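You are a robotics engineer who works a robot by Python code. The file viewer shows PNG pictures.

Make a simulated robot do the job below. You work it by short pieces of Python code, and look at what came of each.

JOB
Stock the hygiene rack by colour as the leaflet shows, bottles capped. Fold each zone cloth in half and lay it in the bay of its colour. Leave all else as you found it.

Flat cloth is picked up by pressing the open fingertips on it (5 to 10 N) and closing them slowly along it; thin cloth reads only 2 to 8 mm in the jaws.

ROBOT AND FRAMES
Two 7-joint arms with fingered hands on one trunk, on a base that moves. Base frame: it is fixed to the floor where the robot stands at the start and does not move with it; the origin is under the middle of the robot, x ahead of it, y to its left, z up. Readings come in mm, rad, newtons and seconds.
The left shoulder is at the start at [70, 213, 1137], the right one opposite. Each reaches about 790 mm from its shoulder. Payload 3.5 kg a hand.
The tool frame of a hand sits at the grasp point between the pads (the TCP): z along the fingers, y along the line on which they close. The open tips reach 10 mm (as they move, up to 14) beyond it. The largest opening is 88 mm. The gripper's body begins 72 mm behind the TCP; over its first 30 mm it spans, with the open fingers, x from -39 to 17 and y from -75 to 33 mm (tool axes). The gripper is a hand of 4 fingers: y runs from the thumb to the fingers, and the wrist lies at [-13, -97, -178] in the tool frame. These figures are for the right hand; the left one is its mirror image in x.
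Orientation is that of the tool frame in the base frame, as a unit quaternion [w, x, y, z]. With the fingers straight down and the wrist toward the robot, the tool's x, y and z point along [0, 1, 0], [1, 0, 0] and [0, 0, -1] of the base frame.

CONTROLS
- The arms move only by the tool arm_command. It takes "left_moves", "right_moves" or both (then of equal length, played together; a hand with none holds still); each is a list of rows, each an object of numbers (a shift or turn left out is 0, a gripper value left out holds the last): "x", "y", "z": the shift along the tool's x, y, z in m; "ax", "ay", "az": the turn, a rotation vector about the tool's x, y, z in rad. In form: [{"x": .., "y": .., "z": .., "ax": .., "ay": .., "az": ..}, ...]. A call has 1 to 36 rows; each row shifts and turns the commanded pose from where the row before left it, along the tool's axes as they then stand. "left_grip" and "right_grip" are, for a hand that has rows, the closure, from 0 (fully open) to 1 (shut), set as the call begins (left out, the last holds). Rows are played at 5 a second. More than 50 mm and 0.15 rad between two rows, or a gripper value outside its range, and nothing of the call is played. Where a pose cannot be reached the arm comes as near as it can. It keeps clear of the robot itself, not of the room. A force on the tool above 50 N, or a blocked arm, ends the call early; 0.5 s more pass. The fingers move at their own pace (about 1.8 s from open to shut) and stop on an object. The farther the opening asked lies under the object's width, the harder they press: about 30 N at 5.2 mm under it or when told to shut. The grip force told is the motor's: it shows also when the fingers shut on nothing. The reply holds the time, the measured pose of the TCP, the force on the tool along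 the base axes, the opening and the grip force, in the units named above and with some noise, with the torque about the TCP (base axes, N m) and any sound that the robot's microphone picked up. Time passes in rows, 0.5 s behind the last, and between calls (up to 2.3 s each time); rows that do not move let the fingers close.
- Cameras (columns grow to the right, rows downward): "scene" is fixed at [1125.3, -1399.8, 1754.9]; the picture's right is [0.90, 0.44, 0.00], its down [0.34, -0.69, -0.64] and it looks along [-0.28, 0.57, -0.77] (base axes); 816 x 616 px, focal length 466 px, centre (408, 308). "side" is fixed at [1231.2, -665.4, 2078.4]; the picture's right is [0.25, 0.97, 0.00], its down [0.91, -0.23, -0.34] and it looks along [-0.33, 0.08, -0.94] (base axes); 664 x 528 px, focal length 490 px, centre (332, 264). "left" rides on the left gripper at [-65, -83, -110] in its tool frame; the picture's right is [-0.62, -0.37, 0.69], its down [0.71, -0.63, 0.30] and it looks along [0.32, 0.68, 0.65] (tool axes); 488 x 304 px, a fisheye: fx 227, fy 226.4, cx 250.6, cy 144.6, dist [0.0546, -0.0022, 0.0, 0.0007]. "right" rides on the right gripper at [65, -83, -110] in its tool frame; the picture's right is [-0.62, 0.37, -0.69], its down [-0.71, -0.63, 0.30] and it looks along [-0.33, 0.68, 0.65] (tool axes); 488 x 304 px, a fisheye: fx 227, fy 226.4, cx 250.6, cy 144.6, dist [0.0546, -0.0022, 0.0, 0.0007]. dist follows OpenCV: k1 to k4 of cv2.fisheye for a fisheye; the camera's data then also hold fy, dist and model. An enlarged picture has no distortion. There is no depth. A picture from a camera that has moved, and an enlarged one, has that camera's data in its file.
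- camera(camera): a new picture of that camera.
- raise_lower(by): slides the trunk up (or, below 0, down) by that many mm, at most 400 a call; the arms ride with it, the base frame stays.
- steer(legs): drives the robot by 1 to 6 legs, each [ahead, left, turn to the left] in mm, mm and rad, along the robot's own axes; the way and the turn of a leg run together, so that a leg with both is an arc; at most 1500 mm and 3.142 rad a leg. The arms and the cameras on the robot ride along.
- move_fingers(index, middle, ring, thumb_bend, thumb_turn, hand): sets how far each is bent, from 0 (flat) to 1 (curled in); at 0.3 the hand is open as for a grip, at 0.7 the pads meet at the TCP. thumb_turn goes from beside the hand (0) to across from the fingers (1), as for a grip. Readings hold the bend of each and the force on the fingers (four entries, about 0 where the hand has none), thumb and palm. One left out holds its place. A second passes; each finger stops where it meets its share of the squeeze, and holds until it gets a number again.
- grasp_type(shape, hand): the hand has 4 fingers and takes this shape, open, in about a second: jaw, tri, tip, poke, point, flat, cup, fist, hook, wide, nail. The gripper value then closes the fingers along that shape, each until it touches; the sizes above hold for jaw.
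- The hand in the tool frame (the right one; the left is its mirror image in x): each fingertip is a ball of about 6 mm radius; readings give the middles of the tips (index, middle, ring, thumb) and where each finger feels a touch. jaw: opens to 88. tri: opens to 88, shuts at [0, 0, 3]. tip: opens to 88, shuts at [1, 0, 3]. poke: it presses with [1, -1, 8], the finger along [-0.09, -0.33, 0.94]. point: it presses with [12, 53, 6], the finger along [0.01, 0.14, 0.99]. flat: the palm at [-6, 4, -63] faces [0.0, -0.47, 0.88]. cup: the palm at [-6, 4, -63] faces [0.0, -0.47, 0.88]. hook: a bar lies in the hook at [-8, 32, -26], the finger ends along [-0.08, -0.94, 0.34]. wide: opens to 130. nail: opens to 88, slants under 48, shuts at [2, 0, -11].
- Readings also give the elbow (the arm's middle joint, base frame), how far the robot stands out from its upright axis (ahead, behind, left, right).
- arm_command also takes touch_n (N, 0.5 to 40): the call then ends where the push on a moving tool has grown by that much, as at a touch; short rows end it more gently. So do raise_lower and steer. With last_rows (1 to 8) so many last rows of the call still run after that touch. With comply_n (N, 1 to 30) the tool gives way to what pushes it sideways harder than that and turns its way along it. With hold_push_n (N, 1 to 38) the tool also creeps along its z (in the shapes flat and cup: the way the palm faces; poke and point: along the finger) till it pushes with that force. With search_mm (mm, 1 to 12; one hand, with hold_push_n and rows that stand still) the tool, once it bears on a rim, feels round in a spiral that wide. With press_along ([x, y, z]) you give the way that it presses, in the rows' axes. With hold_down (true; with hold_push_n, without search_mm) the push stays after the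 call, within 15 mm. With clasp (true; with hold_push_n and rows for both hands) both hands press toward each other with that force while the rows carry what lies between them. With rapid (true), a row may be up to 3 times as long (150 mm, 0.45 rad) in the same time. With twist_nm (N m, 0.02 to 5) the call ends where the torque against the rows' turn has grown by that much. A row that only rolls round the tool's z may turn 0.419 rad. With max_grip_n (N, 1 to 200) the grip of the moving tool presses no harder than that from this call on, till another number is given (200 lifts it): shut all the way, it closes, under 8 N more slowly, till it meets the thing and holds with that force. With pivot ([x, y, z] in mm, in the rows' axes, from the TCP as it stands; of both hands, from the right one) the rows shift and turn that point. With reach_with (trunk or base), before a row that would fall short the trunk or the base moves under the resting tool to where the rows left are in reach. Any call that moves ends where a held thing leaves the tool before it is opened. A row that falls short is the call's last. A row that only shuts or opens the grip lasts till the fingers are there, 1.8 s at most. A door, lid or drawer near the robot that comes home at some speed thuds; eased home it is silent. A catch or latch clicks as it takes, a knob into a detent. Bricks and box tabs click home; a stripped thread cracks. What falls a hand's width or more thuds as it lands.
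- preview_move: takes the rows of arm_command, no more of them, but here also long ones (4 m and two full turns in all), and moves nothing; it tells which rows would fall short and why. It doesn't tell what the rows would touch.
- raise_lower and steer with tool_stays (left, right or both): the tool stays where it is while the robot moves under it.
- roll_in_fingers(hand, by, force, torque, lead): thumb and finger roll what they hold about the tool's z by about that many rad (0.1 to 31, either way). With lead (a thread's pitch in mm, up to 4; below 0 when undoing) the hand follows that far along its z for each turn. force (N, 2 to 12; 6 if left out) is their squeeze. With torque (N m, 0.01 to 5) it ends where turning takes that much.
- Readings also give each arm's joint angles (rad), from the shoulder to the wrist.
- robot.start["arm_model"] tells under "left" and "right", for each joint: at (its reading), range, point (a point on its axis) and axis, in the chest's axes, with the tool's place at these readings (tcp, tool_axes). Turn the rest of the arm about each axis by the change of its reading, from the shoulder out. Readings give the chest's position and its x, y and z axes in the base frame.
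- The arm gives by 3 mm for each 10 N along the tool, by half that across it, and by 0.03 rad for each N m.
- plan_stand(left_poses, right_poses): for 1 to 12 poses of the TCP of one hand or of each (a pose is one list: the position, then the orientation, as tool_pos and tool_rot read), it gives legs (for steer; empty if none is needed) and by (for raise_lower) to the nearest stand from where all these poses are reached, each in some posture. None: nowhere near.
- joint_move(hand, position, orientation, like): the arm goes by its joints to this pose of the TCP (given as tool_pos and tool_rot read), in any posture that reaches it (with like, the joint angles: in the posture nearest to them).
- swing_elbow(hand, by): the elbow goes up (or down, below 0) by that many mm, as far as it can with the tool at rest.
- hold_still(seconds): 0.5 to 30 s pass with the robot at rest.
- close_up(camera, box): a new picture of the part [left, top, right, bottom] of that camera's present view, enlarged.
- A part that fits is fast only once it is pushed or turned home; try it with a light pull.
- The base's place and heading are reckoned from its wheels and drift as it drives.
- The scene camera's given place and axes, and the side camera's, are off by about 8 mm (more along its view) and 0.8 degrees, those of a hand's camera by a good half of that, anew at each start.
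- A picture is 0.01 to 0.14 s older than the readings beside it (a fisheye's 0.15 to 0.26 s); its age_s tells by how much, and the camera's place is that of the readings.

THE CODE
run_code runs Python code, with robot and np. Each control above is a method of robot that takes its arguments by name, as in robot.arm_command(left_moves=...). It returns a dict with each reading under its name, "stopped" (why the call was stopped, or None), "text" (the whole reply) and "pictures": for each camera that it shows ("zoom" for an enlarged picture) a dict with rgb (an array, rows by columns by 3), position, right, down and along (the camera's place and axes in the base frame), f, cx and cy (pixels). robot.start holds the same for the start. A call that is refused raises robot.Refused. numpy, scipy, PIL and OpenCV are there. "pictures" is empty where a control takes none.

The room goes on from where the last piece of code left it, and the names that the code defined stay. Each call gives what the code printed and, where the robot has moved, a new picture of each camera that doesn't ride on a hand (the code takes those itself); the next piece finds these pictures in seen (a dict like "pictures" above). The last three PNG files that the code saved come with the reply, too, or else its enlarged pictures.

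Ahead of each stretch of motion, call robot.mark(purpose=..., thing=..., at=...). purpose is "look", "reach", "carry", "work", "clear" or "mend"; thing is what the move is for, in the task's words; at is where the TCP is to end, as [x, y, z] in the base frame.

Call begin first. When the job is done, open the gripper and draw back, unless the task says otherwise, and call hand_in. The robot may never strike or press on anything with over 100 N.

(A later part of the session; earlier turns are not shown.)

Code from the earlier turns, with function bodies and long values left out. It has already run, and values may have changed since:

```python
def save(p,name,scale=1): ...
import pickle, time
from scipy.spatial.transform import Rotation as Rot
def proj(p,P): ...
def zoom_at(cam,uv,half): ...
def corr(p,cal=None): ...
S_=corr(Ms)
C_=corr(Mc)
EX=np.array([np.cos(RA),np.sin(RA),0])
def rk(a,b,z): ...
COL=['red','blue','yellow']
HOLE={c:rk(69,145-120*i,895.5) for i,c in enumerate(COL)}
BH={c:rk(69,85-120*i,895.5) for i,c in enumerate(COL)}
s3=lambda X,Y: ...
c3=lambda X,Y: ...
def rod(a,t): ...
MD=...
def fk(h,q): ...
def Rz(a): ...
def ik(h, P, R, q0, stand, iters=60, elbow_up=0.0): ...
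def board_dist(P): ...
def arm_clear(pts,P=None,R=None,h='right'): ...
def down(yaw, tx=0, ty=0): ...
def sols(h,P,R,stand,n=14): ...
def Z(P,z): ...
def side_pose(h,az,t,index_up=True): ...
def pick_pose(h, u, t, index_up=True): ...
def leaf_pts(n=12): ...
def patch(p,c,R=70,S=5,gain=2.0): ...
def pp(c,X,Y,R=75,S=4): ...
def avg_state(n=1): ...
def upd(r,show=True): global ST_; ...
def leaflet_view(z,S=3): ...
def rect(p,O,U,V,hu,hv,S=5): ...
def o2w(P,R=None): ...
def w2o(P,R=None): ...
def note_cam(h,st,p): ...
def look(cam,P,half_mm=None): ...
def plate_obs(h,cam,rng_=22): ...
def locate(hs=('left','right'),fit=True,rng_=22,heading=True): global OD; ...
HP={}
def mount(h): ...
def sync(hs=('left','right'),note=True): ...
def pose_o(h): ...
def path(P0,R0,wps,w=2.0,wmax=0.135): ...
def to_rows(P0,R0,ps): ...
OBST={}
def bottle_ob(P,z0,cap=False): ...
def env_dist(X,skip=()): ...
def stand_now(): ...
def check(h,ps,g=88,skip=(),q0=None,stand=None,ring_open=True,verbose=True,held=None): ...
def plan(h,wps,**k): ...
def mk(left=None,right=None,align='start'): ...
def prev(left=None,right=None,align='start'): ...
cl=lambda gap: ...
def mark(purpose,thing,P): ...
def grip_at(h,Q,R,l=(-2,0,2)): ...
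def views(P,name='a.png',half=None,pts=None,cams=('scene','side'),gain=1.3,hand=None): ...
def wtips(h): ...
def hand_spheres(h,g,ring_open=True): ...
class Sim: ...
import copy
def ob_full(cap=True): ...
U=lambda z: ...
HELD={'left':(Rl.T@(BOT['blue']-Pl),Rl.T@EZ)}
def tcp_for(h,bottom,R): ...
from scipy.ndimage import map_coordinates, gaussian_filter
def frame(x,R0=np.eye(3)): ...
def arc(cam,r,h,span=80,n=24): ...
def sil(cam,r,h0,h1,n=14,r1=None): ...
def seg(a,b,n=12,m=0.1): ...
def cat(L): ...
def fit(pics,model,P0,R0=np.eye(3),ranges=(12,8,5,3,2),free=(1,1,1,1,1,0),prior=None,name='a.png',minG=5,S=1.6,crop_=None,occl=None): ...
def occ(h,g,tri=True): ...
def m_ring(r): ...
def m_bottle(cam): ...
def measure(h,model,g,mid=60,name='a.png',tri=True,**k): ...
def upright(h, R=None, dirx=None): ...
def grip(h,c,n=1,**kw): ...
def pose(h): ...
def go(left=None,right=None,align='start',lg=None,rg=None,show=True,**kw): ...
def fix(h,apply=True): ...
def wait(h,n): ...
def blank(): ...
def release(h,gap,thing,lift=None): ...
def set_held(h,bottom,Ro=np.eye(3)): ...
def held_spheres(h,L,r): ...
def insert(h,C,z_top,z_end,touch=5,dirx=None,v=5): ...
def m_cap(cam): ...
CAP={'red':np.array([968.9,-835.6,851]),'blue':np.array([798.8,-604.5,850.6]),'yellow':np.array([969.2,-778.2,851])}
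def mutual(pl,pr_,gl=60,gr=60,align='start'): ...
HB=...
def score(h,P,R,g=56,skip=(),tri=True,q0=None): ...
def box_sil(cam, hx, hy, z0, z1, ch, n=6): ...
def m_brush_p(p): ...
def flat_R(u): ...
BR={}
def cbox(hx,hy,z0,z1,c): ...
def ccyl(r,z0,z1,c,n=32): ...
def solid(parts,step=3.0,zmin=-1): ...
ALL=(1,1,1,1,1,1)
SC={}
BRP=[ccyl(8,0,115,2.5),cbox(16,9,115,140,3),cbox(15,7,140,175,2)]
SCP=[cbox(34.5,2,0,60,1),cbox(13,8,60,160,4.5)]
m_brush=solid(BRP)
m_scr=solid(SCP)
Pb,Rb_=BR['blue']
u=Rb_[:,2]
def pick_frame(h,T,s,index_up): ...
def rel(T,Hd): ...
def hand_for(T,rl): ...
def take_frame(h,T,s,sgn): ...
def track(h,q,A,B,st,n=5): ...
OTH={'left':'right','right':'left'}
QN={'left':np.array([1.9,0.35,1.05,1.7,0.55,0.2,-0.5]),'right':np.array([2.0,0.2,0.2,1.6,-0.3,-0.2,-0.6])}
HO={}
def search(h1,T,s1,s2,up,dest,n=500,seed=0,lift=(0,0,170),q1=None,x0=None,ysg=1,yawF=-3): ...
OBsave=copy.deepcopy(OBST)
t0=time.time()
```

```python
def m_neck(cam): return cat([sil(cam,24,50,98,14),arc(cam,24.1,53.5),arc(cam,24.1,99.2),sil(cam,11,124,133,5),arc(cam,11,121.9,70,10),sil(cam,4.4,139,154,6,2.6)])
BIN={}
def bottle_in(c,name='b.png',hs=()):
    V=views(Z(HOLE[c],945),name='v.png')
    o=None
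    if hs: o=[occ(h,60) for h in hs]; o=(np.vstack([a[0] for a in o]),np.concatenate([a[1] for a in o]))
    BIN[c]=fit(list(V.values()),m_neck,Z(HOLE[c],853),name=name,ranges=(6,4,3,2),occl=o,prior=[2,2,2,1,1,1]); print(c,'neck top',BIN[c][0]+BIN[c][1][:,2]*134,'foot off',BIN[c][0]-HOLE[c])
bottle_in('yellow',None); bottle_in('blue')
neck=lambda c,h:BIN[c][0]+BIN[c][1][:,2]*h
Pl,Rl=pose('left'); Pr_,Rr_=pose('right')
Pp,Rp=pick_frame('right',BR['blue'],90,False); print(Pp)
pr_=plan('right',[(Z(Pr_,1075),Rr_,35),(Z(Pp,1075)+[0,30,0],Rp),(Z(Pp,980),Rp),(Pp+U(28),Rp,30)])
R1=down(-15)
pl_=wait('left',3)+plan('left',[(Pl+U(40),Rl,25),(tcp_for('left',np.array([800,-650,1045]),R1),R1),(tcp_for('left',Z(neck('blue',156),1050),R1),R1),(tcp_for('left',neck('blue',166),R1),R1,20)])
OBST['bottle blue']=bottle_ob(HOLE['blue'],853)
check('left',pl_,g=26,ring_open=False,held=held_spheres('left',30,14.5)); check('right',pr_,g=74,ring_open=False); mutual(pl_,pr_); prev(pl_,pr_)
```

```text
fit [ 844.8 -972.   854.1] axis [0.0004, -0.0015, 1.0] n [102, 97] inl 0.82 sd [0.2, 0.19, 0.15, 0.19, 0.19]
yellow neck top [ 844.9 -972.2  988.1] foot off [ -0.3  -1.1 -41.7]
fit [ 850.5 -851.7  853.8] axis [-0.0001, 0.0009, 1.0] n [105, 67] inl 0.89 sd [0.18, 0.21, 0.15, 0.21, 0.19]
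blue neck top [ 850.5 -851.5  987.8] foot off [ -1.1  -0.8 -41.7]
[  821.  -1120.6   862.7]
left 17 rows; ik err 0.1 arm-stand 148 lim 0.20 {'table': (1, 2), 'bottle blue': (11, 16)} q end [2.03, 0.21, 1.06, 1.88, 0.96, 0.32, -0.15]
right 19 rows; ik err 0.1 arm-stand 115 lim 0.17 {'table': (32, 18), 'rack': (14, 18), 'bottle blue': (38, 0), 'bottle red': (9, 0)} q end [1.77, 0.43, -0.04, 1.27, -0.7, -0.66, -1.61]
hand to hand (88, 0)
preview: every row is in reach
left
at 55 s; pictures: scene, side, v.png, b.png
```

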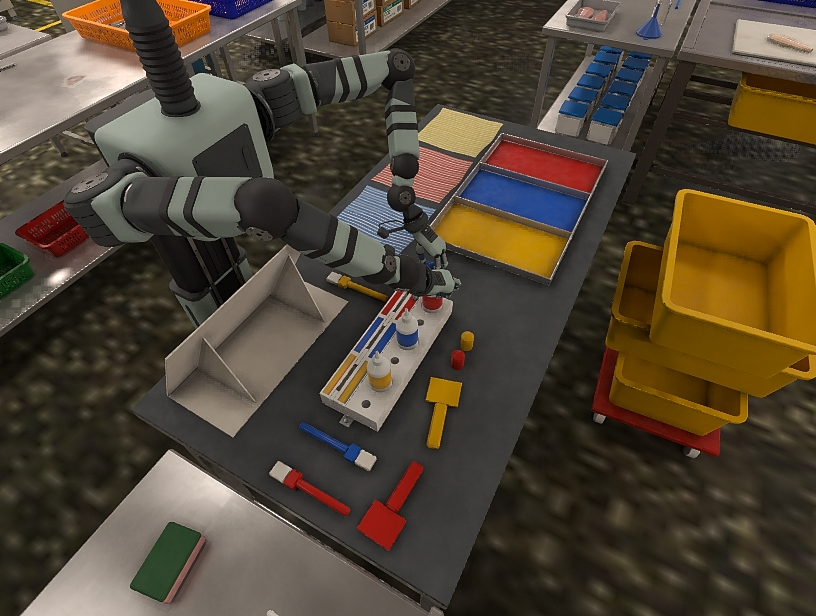

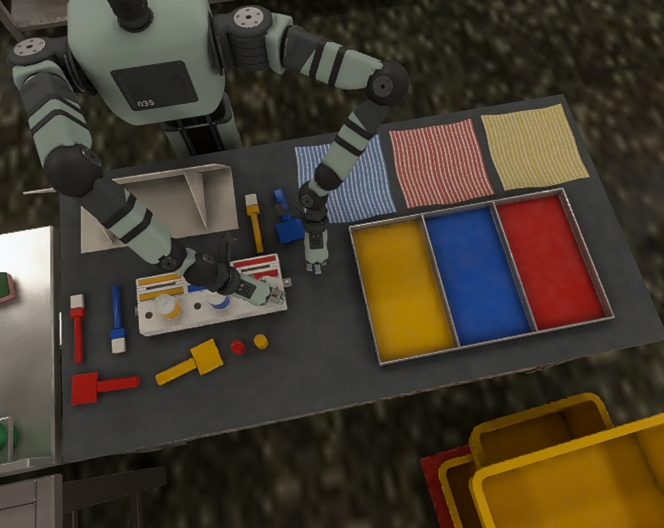

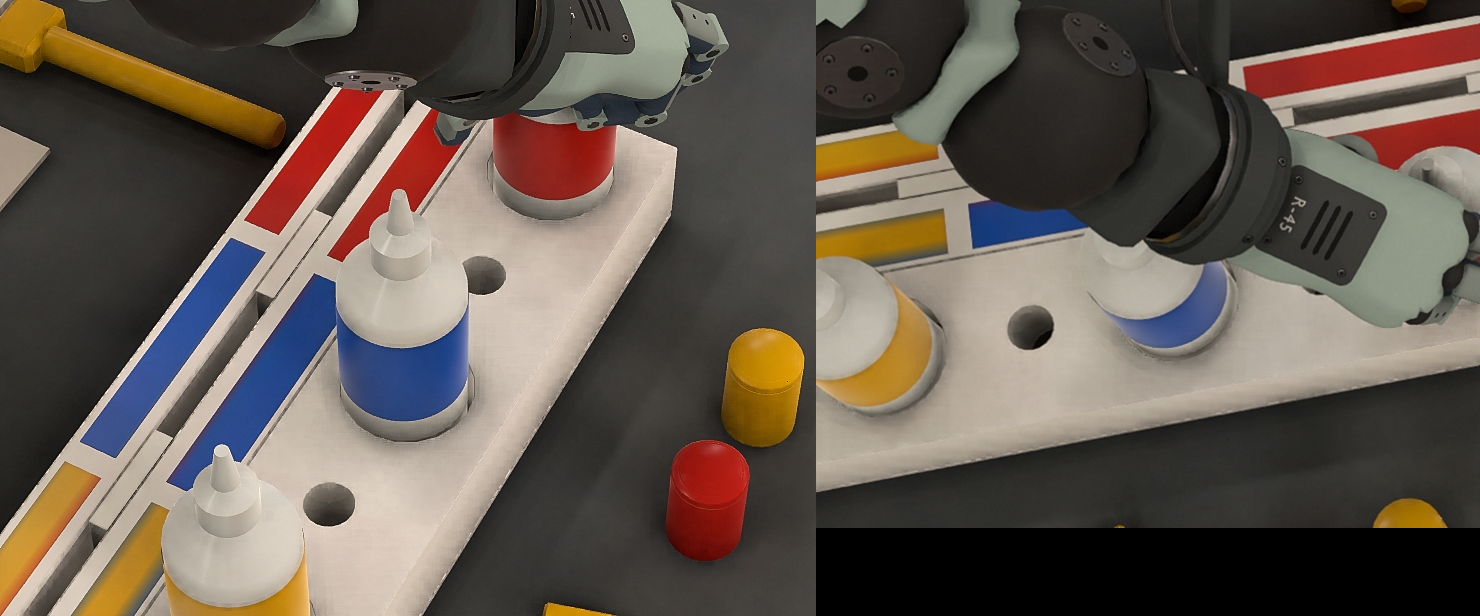

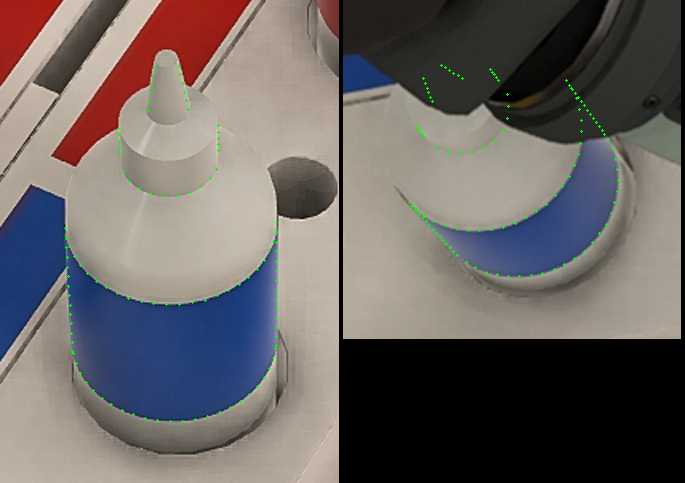

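```python
pr_=plan('right',[(Z(Pr_,1075),Rr_,35),(Z(Pp,1075)+[0,30,0],Rp),(Z(Pp,980),Rp),(Pp+U(45),Rp,30)])
mark('carry','blue cap',tcp_for('left',neck('blue',120),R1))
go(pl_,pr_)
m_capS=solid([ccyl(14.5,0,39.5,0.3),ccyl(14.5,39.5,41.5,0)[:64]*np.array([0.85,0.85,1])+U(2)],step=1.6)
Pb,Rb_=measure('left',m_cap,24,mid=10,S=3,prior=[5,5,5,3,3,3]); print('to axis',neck('blue',166)-Pb)
```

```text
t 60.4 stopped: None {}
   left at [ 850.4 -851.5 1047.7] off [-0.   1.7 -0.5] 0.26 deg F [-0.1, -0.1, 0.3] gap 16.8 ff [8.1, 12.1, 0.1, 0.0, 20.4, 0.1] elbow [ 697.9 -604.6 1389.5] q [2.049, 0.232, 1.056, 1.906, 0.962, 0.33, -0.143]
   right at [  820.5 -1121.    907.6] off [-1.2 -1.4 -0.2] 0.47 deg F [-0.7, 0.7, 0.5] gap 74.6 ff [0.0, 0.0, 0.1, 0.0, 0.1, 0.0] elbow [  660.1 -1193.9  1311.7] q [1.847, 0.419, -0.086, 1.33, -0.719, -0.648, -1.592]
fit [ 847.5 -847.3 1019.4] axis [0.015, -0.0391, 0.9991] n [32, 4] inl 0.94 sd [0.25, 0.32, 0.51, 1.57, 1.0]
   moved vs expected [-3.1  3.6 -0.3]
to axis [ 3.1 -4.2  0.5]
at 60 s; pictures: scene, side, v.png, a.png
```

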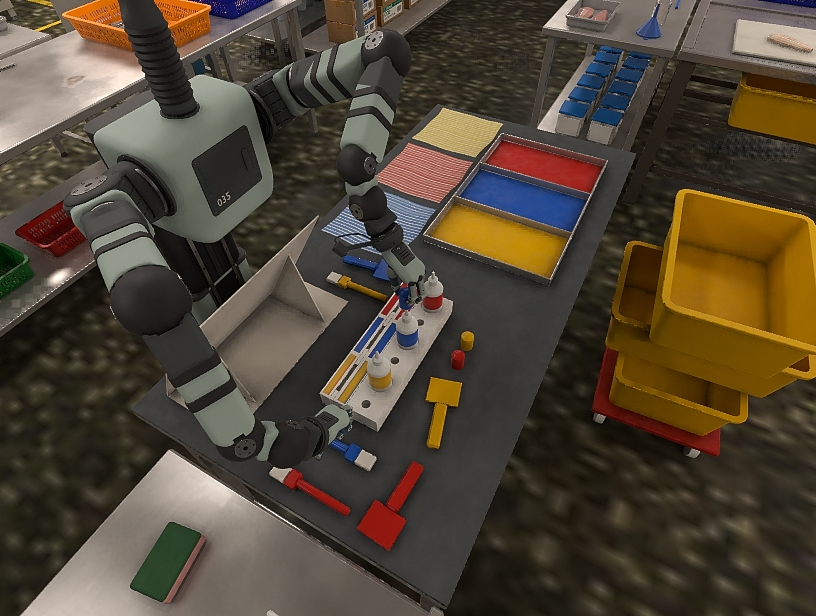

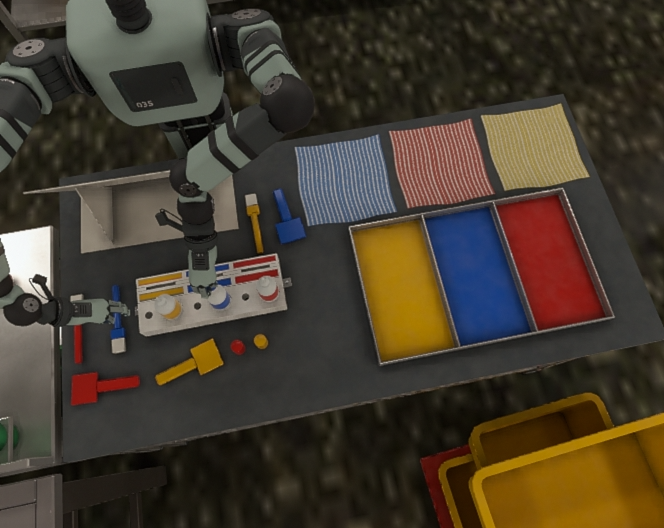

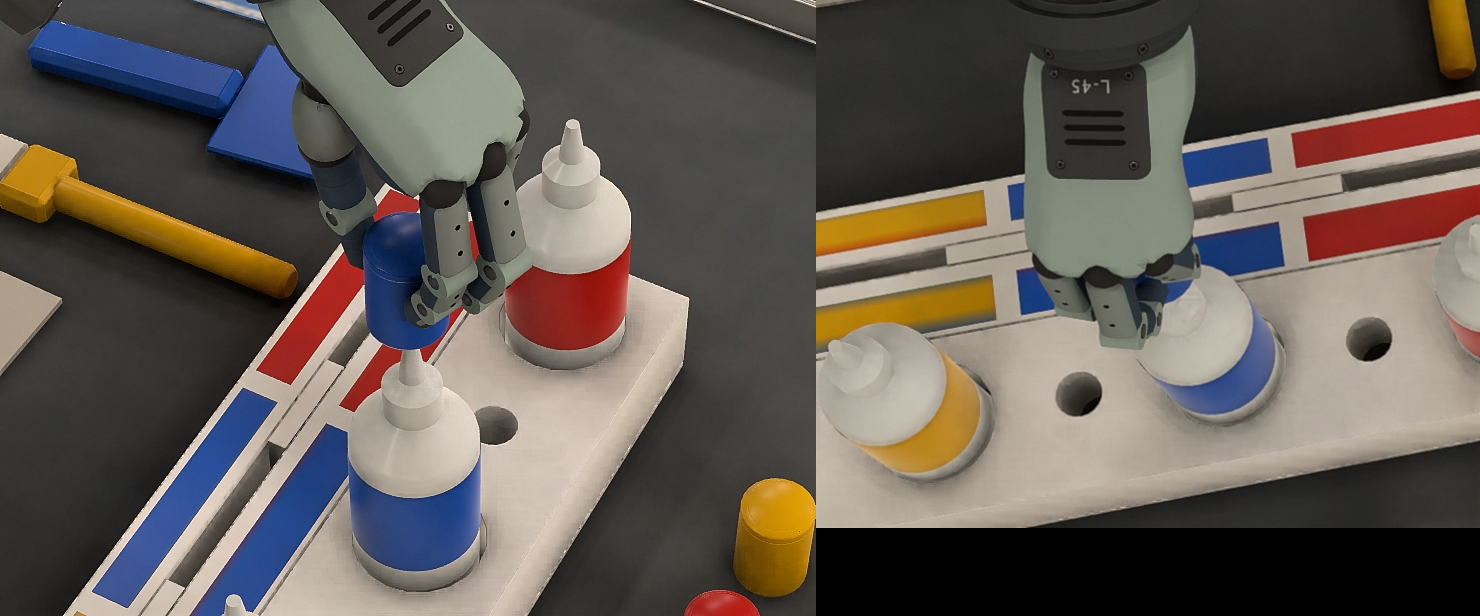

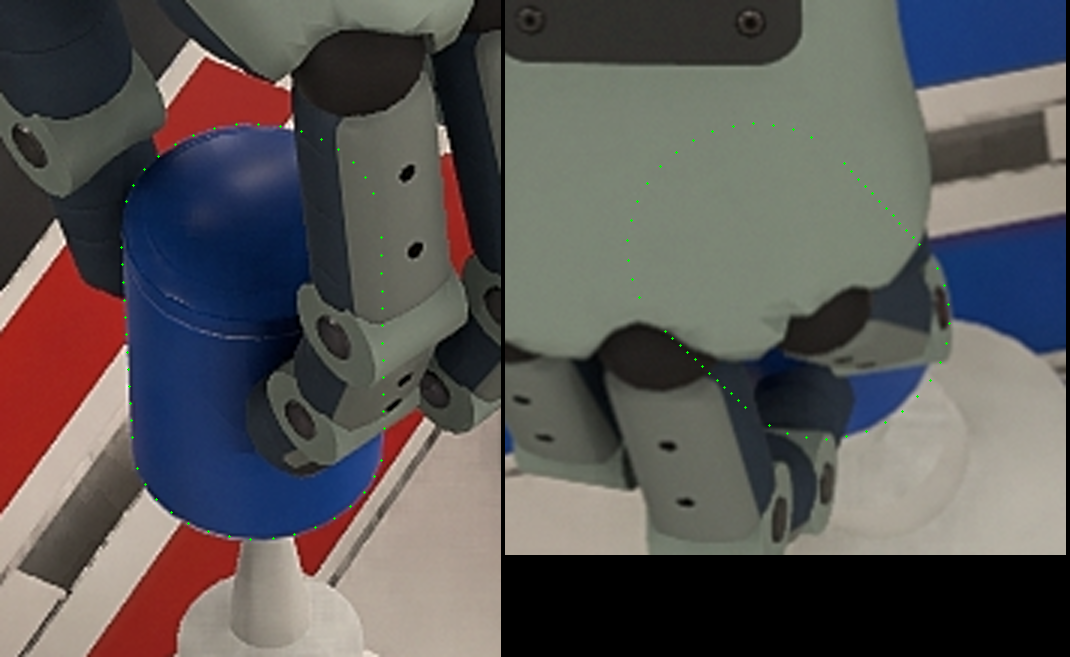

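```python
P_before=Pb.copy()
P,R=pose('left'); d=fix('left')
def hand_zoom(h,Q,half=60):
    p=dict(HP[h]); Po=w2o(np.array(Q)-HB[h]); z=zoom_at(h,proj(corr(p),Po),half); z=corr(z)
    # into the world frame, from the filtered hand pose
    t,Rm=mount(h); P,R=pose(h); A=R@Rm
    q=dict(z); q['position']=P+R@t; q['right'],q['down'],q['along']=A.T
    return corr(q)
zh=hand_zoom('left',neck('blue',160),62)
Pn,Rn=fit([zh],m_neck,BIN['blue'][0],BIN['blue'][1],free=(1,1,1,0,0,0),name='b.png',S=2,ranges=(16,10,6,3,2),prior=[2,2,2,1,1,1]); print('bottle seen - known',Pn-BIN['blue'][0])
save(zh,'c.png',2)
```

```text
left plate [('side', 0.95), ('scene', 0.93)] seen-expected [-0.8 -0.9  0.2] total bias [ 0.2 -0.4  0.5]
fit [ 848.4 -848.9  852.4] axis [-0.0001, 0.0009, 1.0] n [80] inl 0.72 sd [0.24, 0.12, 0.63]
bottle seen - known [-2.1  2.7 -1.4]
at 60 s; pictures: b.png, c.png
```

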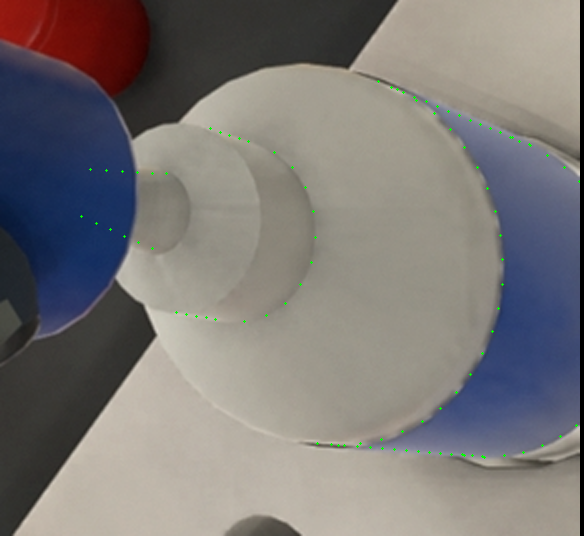

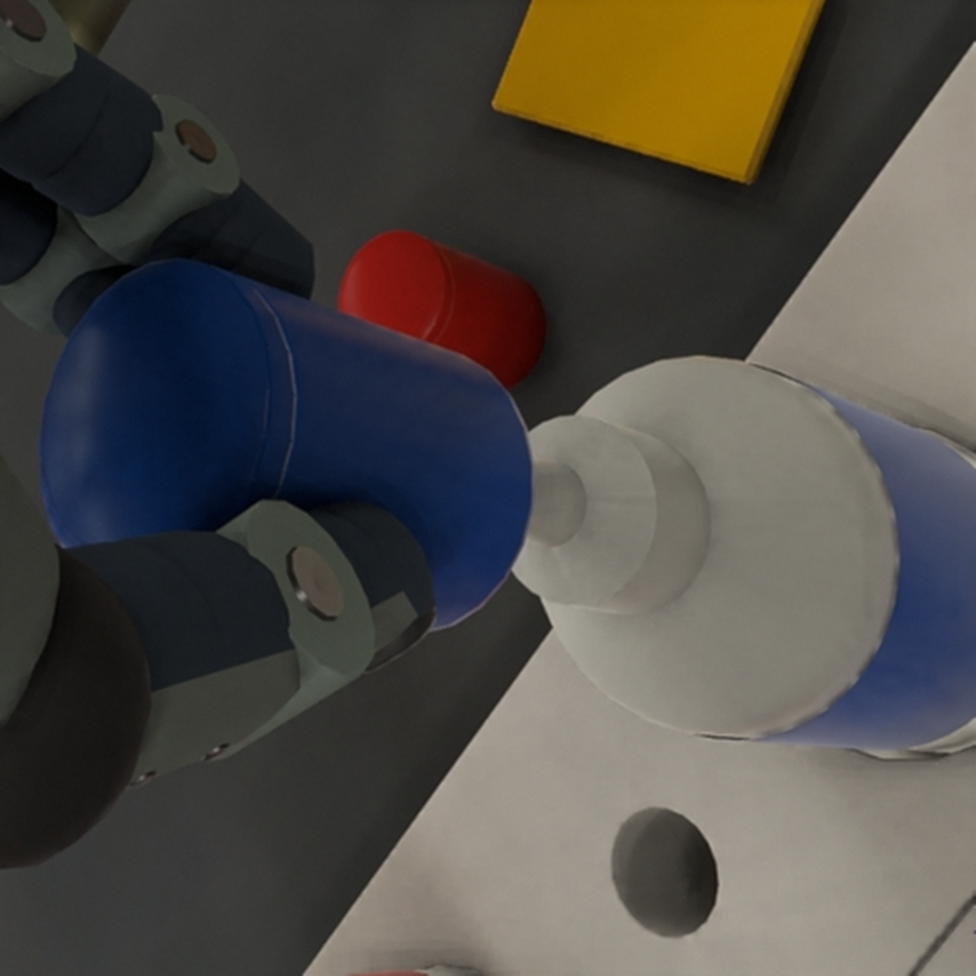

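```python
LYING={('cap',c):(m_cap,CAP[c],np.eye(3)) for c in ('red','yellow')}
for c in COL: LYING['scraper',c]=(m_scr,*SC[c]); LYING['brush',c]=(m_brush,*BR[c])
bottle_in('red',None)
def m_world(cen):
    def m(cam):
        cw=cam+cen; L=[]
        for mm,P,R in list(LYING.values())+[(m_neck,*BIN[c]) for c in BIN]:
            X,T=mm(R.T@(cw-P)); L.append((P+X@R.T,T@R.T))
        for c in COL:
            X,T=arc(cam,9.4,0,170,16); L.append((X+BH[c],T))
        for i in range(3):
            for a0,a1 in ((-27,-11),(11,31)):
                b=120-120*i
                L+=[seg(rk(a,b-55,895.6),rk(a,b+55,895.6),8) for a in (a0,a1)]+[seg(rk(a0,bb,895.6),rk(a1,bb,895.6),3,0.25) for bb in (b-55,b+55)]
        L+=[seg(rk(109,-180,895.5),rk(109,180,895.5),24,0.03)] if (cw-rk(109,0,0))@EX<0 else []
        X,T=cat(L); ok=(X-cw)@(cen-cw)>0.3*np.linalg.norm(X-cw,axis=1)*np.linalg.norm(cen-cw)
        return X[ok]-cen,T[ok]
    return m
def register(h,zs,cen,g,name='b.png'):
    cen=np.array(cen,float); o=occ(h,g)
    P,R=fit(zs,m_world(cen),cen,free=ALL,name=name,S=1.5,ranges=(10,6,4,2),prior=[3,3,3,1,1,1],occl=(o[0],o[1]+3))
    out=[]
    for z in zs:
        q=dict(z); q['position']=R.T@(z['position']-P)+cen
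        for k in ('right','down','along'): q[k]=R.T@z[k]
        out.append(q)
    print('   camera moved',out[0]['position']-zs[0]['position'],'deg',np.degrees(Rot.from_matrix(R.T).as_rotvec()))
    return out
zw=hand_zoom('left',neck('blue',60),125)
zw2,zh2=register('left',[zw,zh],neck('blue',120),26)
Vs=views(P_before+U(10),name='v.png')
o=occ('left',24)
Pb,Rb_=fit([zh2,Vs['scene']],m_cap,P_before,S=2,occl=o,prior=[5,5,5,3,3,3],ranges=(14,8,5,3,2)); print('to axis',neck('blue',166)-Pb)
P,R=pose('left'); print('in tool',R.T@(Pb-P),R.T@Rb_[:,2])
```

```text
fit [ 859.3 -731.3  853.8] axis [0.0008, 0.0004, 1.0] n [93, 103] inl 0.91 sd [0.19, 0.19, 0.15, 0.17, 0.19]
red neck top [ 859.4 -731.3  987.8] foot off [  1.3  -0.4 -41.5]
numpy/_core/fromnumeric.py:3860: RuntimeWarning: Mean of empty slice.
  return _methods._mean(a, axis=axis, dtype=dtype,
numpy/_core/_methods.py:144: RuntimeWarning: invalid value encountered in scalar divide
  ret = ret.dtype.type(ret / rcount)
fit [ 850.5 -851.5  973.8] axis [0.0, 0.0, 1.0] n [0, 0] inl nan sd [3.0, 3.0, 3.0, 1.0, 1.0, 1.0]
   camera moved [0. 0. 0.] deg [0. 0. 0.]
fit [ 846.9 -846.3 1018. ] axis [0.0146, -0.039, 0.9991] n [0, 31] inl 1.00 sd [1.58, 3.02, 4.45, 2.22, 1.48]
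to axis [ 3.6 -5.2  1.9]
in tool [ 5.1 -4.1 30. ] [-0.  0. -1.]
at 60 s; pictures: b.png, v.png, a.png
```

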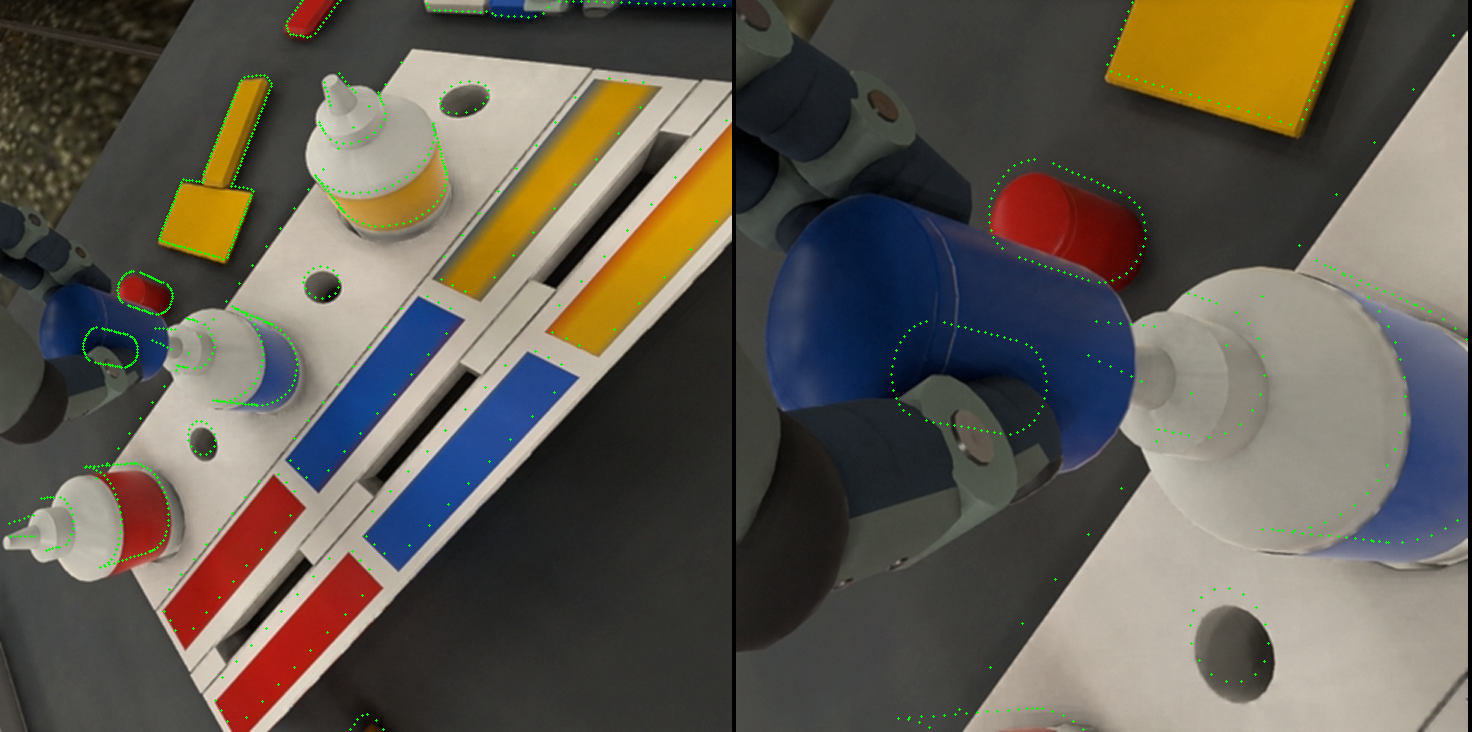

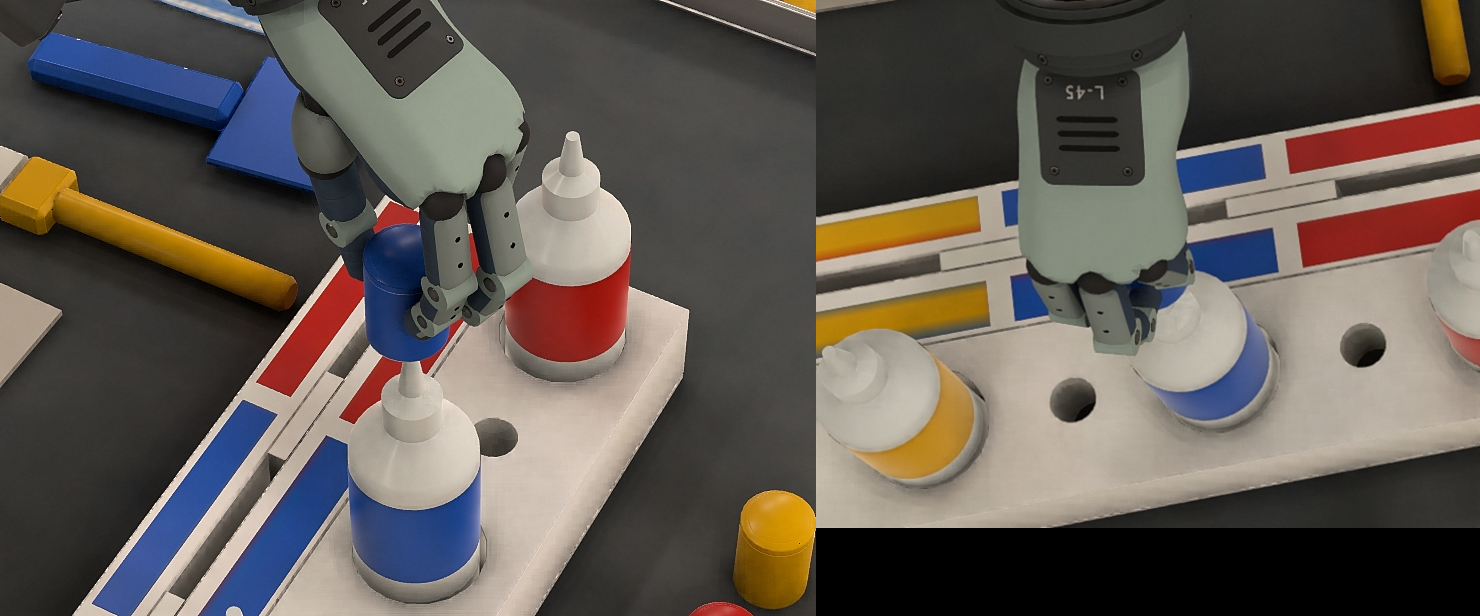

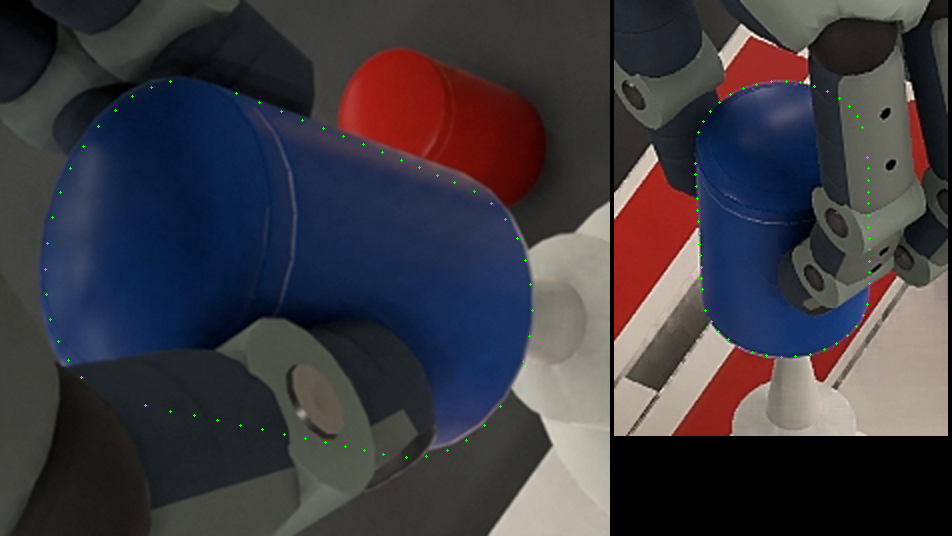

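```python
def occ(h,g,tri=True):
    c,r_=hand_spheres(h,g,not tri); P,R=pose(h); k=np.abs(c[:,0])<60
    return P+c[k]@R.T,r_[k]
def occ_own(h,g):
    c,r_=hand_spheres(h,g,False); P,R=pose(h); k=c[:,2]>-100
    return P+c[k]@R.T,r_[k]
def register(h,zs,cen,g,name='b.png'):
    cen=np.array(cen,float); o=occ_own(h,g)
    P,R=fit(zs,m_world(cen),cen,free=ALL,name=name,S=1.5,ranges=(12,8,5,3,2),prior=[3,3,3,1,1,1],occl=(o[0],o[1]+2))
    out=[]
    for z in zs:
        q=dict(z); q['position']=R.T@(z['position']-P)+cen
        for k in ('right','down','along'): q[k]=R.T@z[k]
        out.append(q)
    print('   camera moved',out[0]['position']-zs[0]['position'],'deg',np.round(np.degrees(Rot.from_matrix(R.T).as_rotvec()),2).tolist())
    return out
zw2,zh2=register('left',[zw,zh],neck('blue',120),26)
o=occ_own('left',24)
Pb,Rb_=fit([zh2,Vs['scene']],m_cap,P_before,S=2,occl=o,prior=[5,5,5,3,3,3],ranges=(14,8,5,3,2)); print('to axis',neck('blue',166)-Pb)
P,R=pose('left'); print('in tool',R.T@(Pb-P),np.round(R.T@Rb_[:,2],3).tolist())
```

```text
fit [ 847.7 -848.8  973.9] axis [-0.0026, 0.0049, 1.0] n [736, 185] inl 0.88 sd [0.06, 0.07, 0.12, 0.06, 0.06, 0.04]
   camera moved [ 2.9 -2.8 -0. ] deg [0.28, 0.15, -0.45]
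fit [ 848.5 -849.2 1020.9] axis [-0.0092, 0.0055, 0.9999] n [17, 32] inl 0.69 sd [0.2, 0.15, 0.25, 0.78, 0.88]
to axis [ 2.  -2.3 -1. ]
in tool [ 2.7 -1.8 27.1] [0.004, -0.01, -1.0]
at 60 s; pictures: b.png, a.png
```

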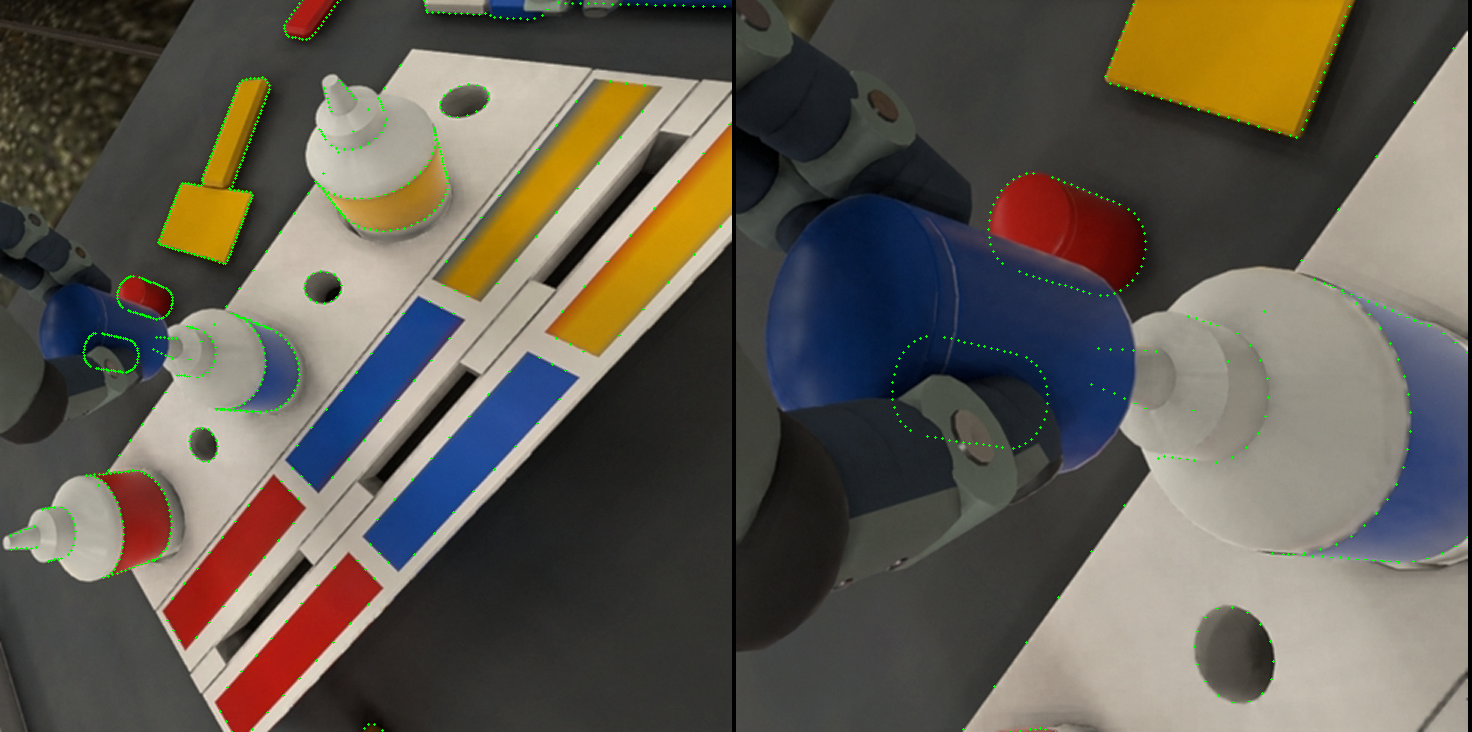

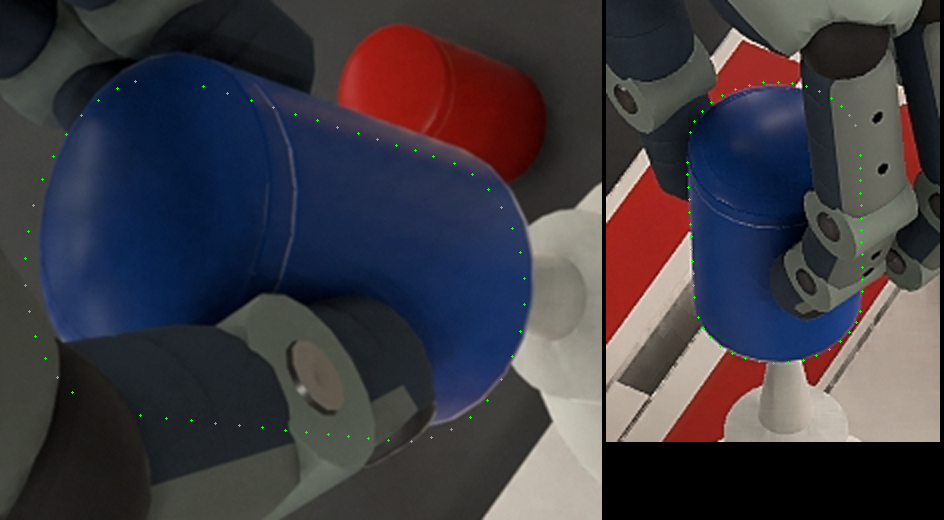

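```python
import io, contextlib
def m_cap2(cam): return cat([sil(cam,14.4,2,37,16),arc(cam,14.4,0.3,80,24),arc(-cam,14.2,40,80,24)])
def edge_score(pics,model,P,R):
    tot=[]
    for p in pics:
        im=gaussian_filter(p['rgb'].astype(float),(0.8,0.8,0)); X,T=model(R.T@(p['position']-P)); W=P+X@R.T
        uv=proj(p,W); t=proj(p,W+T@R.T*0.5)-uv; t/=np.linalg.norm(t,axis=1)[:,None]; n=np.stack([-t[:,1],t[:,0]],1)
        sm=lambda q:np.stack([map_coordinates(im[...,c],[q[:,1],q[:,0]],order=1,mode='nearest') for c in range(3)],-1)
        tot.append(np.minimum(np.linalg.norm(sm(uv+1.5*n)-sm(uv-1.5*n),axis=1),30).mean())
    return np.array(tot)
def multifit(pics,model,P0,R0=np.eye(3),n=14,sp=2.5,sa=0.03,name='a.png',**k):
    g=np.random.default_rng(1); res=[]
    for i in range(n):
        with contextlib.redirect_stdout(io.StringIO()):
            P,R=fit(pics,model,P0+g.normal(0,sp,3)*(i>0),Rot.from_rotvec(g.normal(0,sa,3)*(i>0)*np.array([1,1,0.5])).as_matrix()@R0,name=None,**k)
        res.append((edge_score(pics,model,P,R).sum(),P,R))
    res.sort(key=lambda t:-t[0]); print([(round(s,1),np.round(P,1).tolist()) for s,P,R in res[:4]])
    k['ranges']=(3,2); return fit(pics,model,res[0][1],res[0][2],name=name,**k)
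oo=(o[0],o[1]-3)
Pb,Rb_=multifit([zh2,Vs['scene']],m_cap2,P_before,S=2,occl=oo,prior=[6,6,6,5,5,5],ranges=(20,12,6,3,2)); print('to axis',neck('blue',166)-Pb)
print('in tool',R.T@(Pb-P),np.round(R.T@Rb_[:,2],3).tolist())
```

```text
[(np.float64(36.9), [849.4, -850.8, 1019.9]), (np.float64(36.8), [849.4, -850.8, 1019.9]), (np.float64(36.8), [849.4, -850.8, 1019.9]), (np.float64(36.8), [849.4, -850.8, 1019.9])]
fit [ 849.4 -850.8 1019.9] axis [-0.0003, -0.0143, 0.9999] n [58, 37] inl 0.91 sd [0.11, 0.08, 0.1, 0.39, 0.51]
to axis [ 1.1 -0.7 -0. ]
in tool [ 1.4 -0.6 28.1] [-0.013, 0.003, -1.0]
at 60 s; pictures: a.png
```

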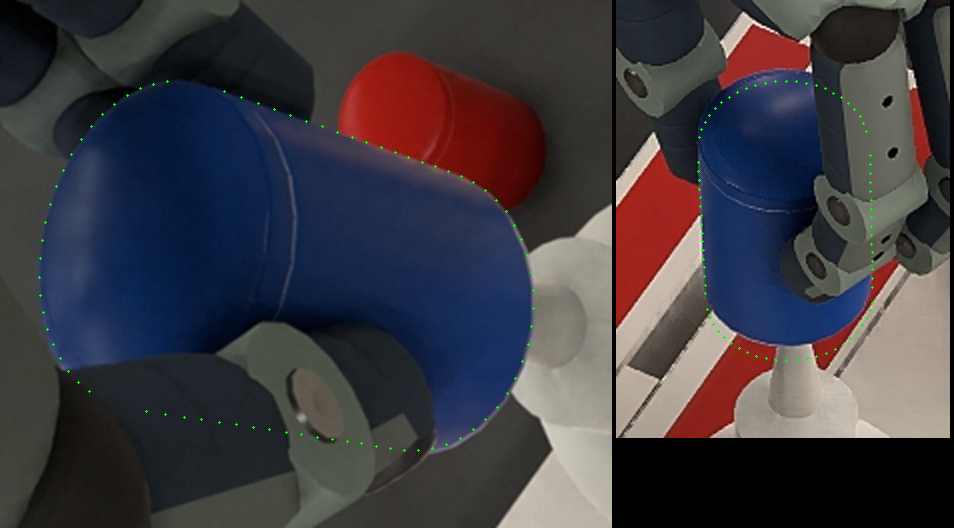

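```python
set_held('left',np.array([849.2,-849.8,1021.0]),Rb_)
R1=upright('left')
go(plan('left',[(tcp_for('left',neck('blue',140),R1),R1,9)],w=1.5))
fix('left',apply=False)
def cap_measure(h,c):
    P,R=pose(h); b=P+R@HELD[h][0]
    zw=hand_zoom(h,neck(c,60),125); zh=hand_zoom(h,b+U(5),62)
    zw2,zh2=register(h,[zw,zh],neck(c,120),26,name=None)
    Vs=views(b+U(10),name='v.png'); o=occ_own(h,24); oo=(o[0],o[1]-3)
    Pb,Rb_=multifit([zh2,Vs['scene']],m_cap2,b,R@HELD[h][2],S=2,occl=oo,prior=[4,4,4,4,4,4],ranges=(14,8,5,3,2),n=8,sp=1.5)
    print('expected',b,'to axis',Z(neck(c,134),Pb[2])-Pb,'in tool',R.T@(Pb-P)); save(zh,'b.png',1.5)
    return Pb,Rb_,zh2,Vs
Pb,Rb_,zh2,Vs=cap_measure('left','blue')
```

```text
t 61.7 stopped: None {}
   left at [ 851.1 -854.  1020.8] off [ 0.6 -0.9 -0.1] 0.36 deg F [0.1, 0.4, -1.0] gap 16.8 ff [8.1, 12.2, 0.0, 0.0, 20.3, 0.1] elbow [ 701.6 -610.2 1377.1] q [1.988, 0.218, 1.018, 1.89, 0.909, 0.398, -0.155]
left plate [('side', 0.96), ('scene', 0.94)] seen-expected [-0.2 -0.8  0. ] total bias [-0.  -1.2  0.5]
fit [ 848.  -850.7  972. ] axis [-0.0009, 0.0085, 1.0] n [645, 158] inl 0.87 sd [0.06, 0.07, 0.11, 0.07, 0.07, 0.04]
   camera moved [ 2.4 -1.5  1.5] deg [0.49, 0.05, -0.38]
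[(np.float64(41.3), [850.3, -851.0, 994.7]), (np.float64(41.2), [850.3, -851.0, 994.7]), (np.float64(40.9), [850.3, -851.0, 994.8]), (np.float64(40.6), [850.3, -851.0, 994.9])]
fit [ 850.2 -851.   994.9] axis [-0.0047, -0.0059, 1.0] n [54, 39] inl 0.69 sd [0.17, 0.1, 0.18, 0.51, 0.89]
expected [ 850.8 -851.8  993.8] to axis [ 0.3 -0.5  0. ] in tool [ 3.  -1.8 25.9]
at 62 s; pictures: scene, side, v.png, a.png, b.png
```

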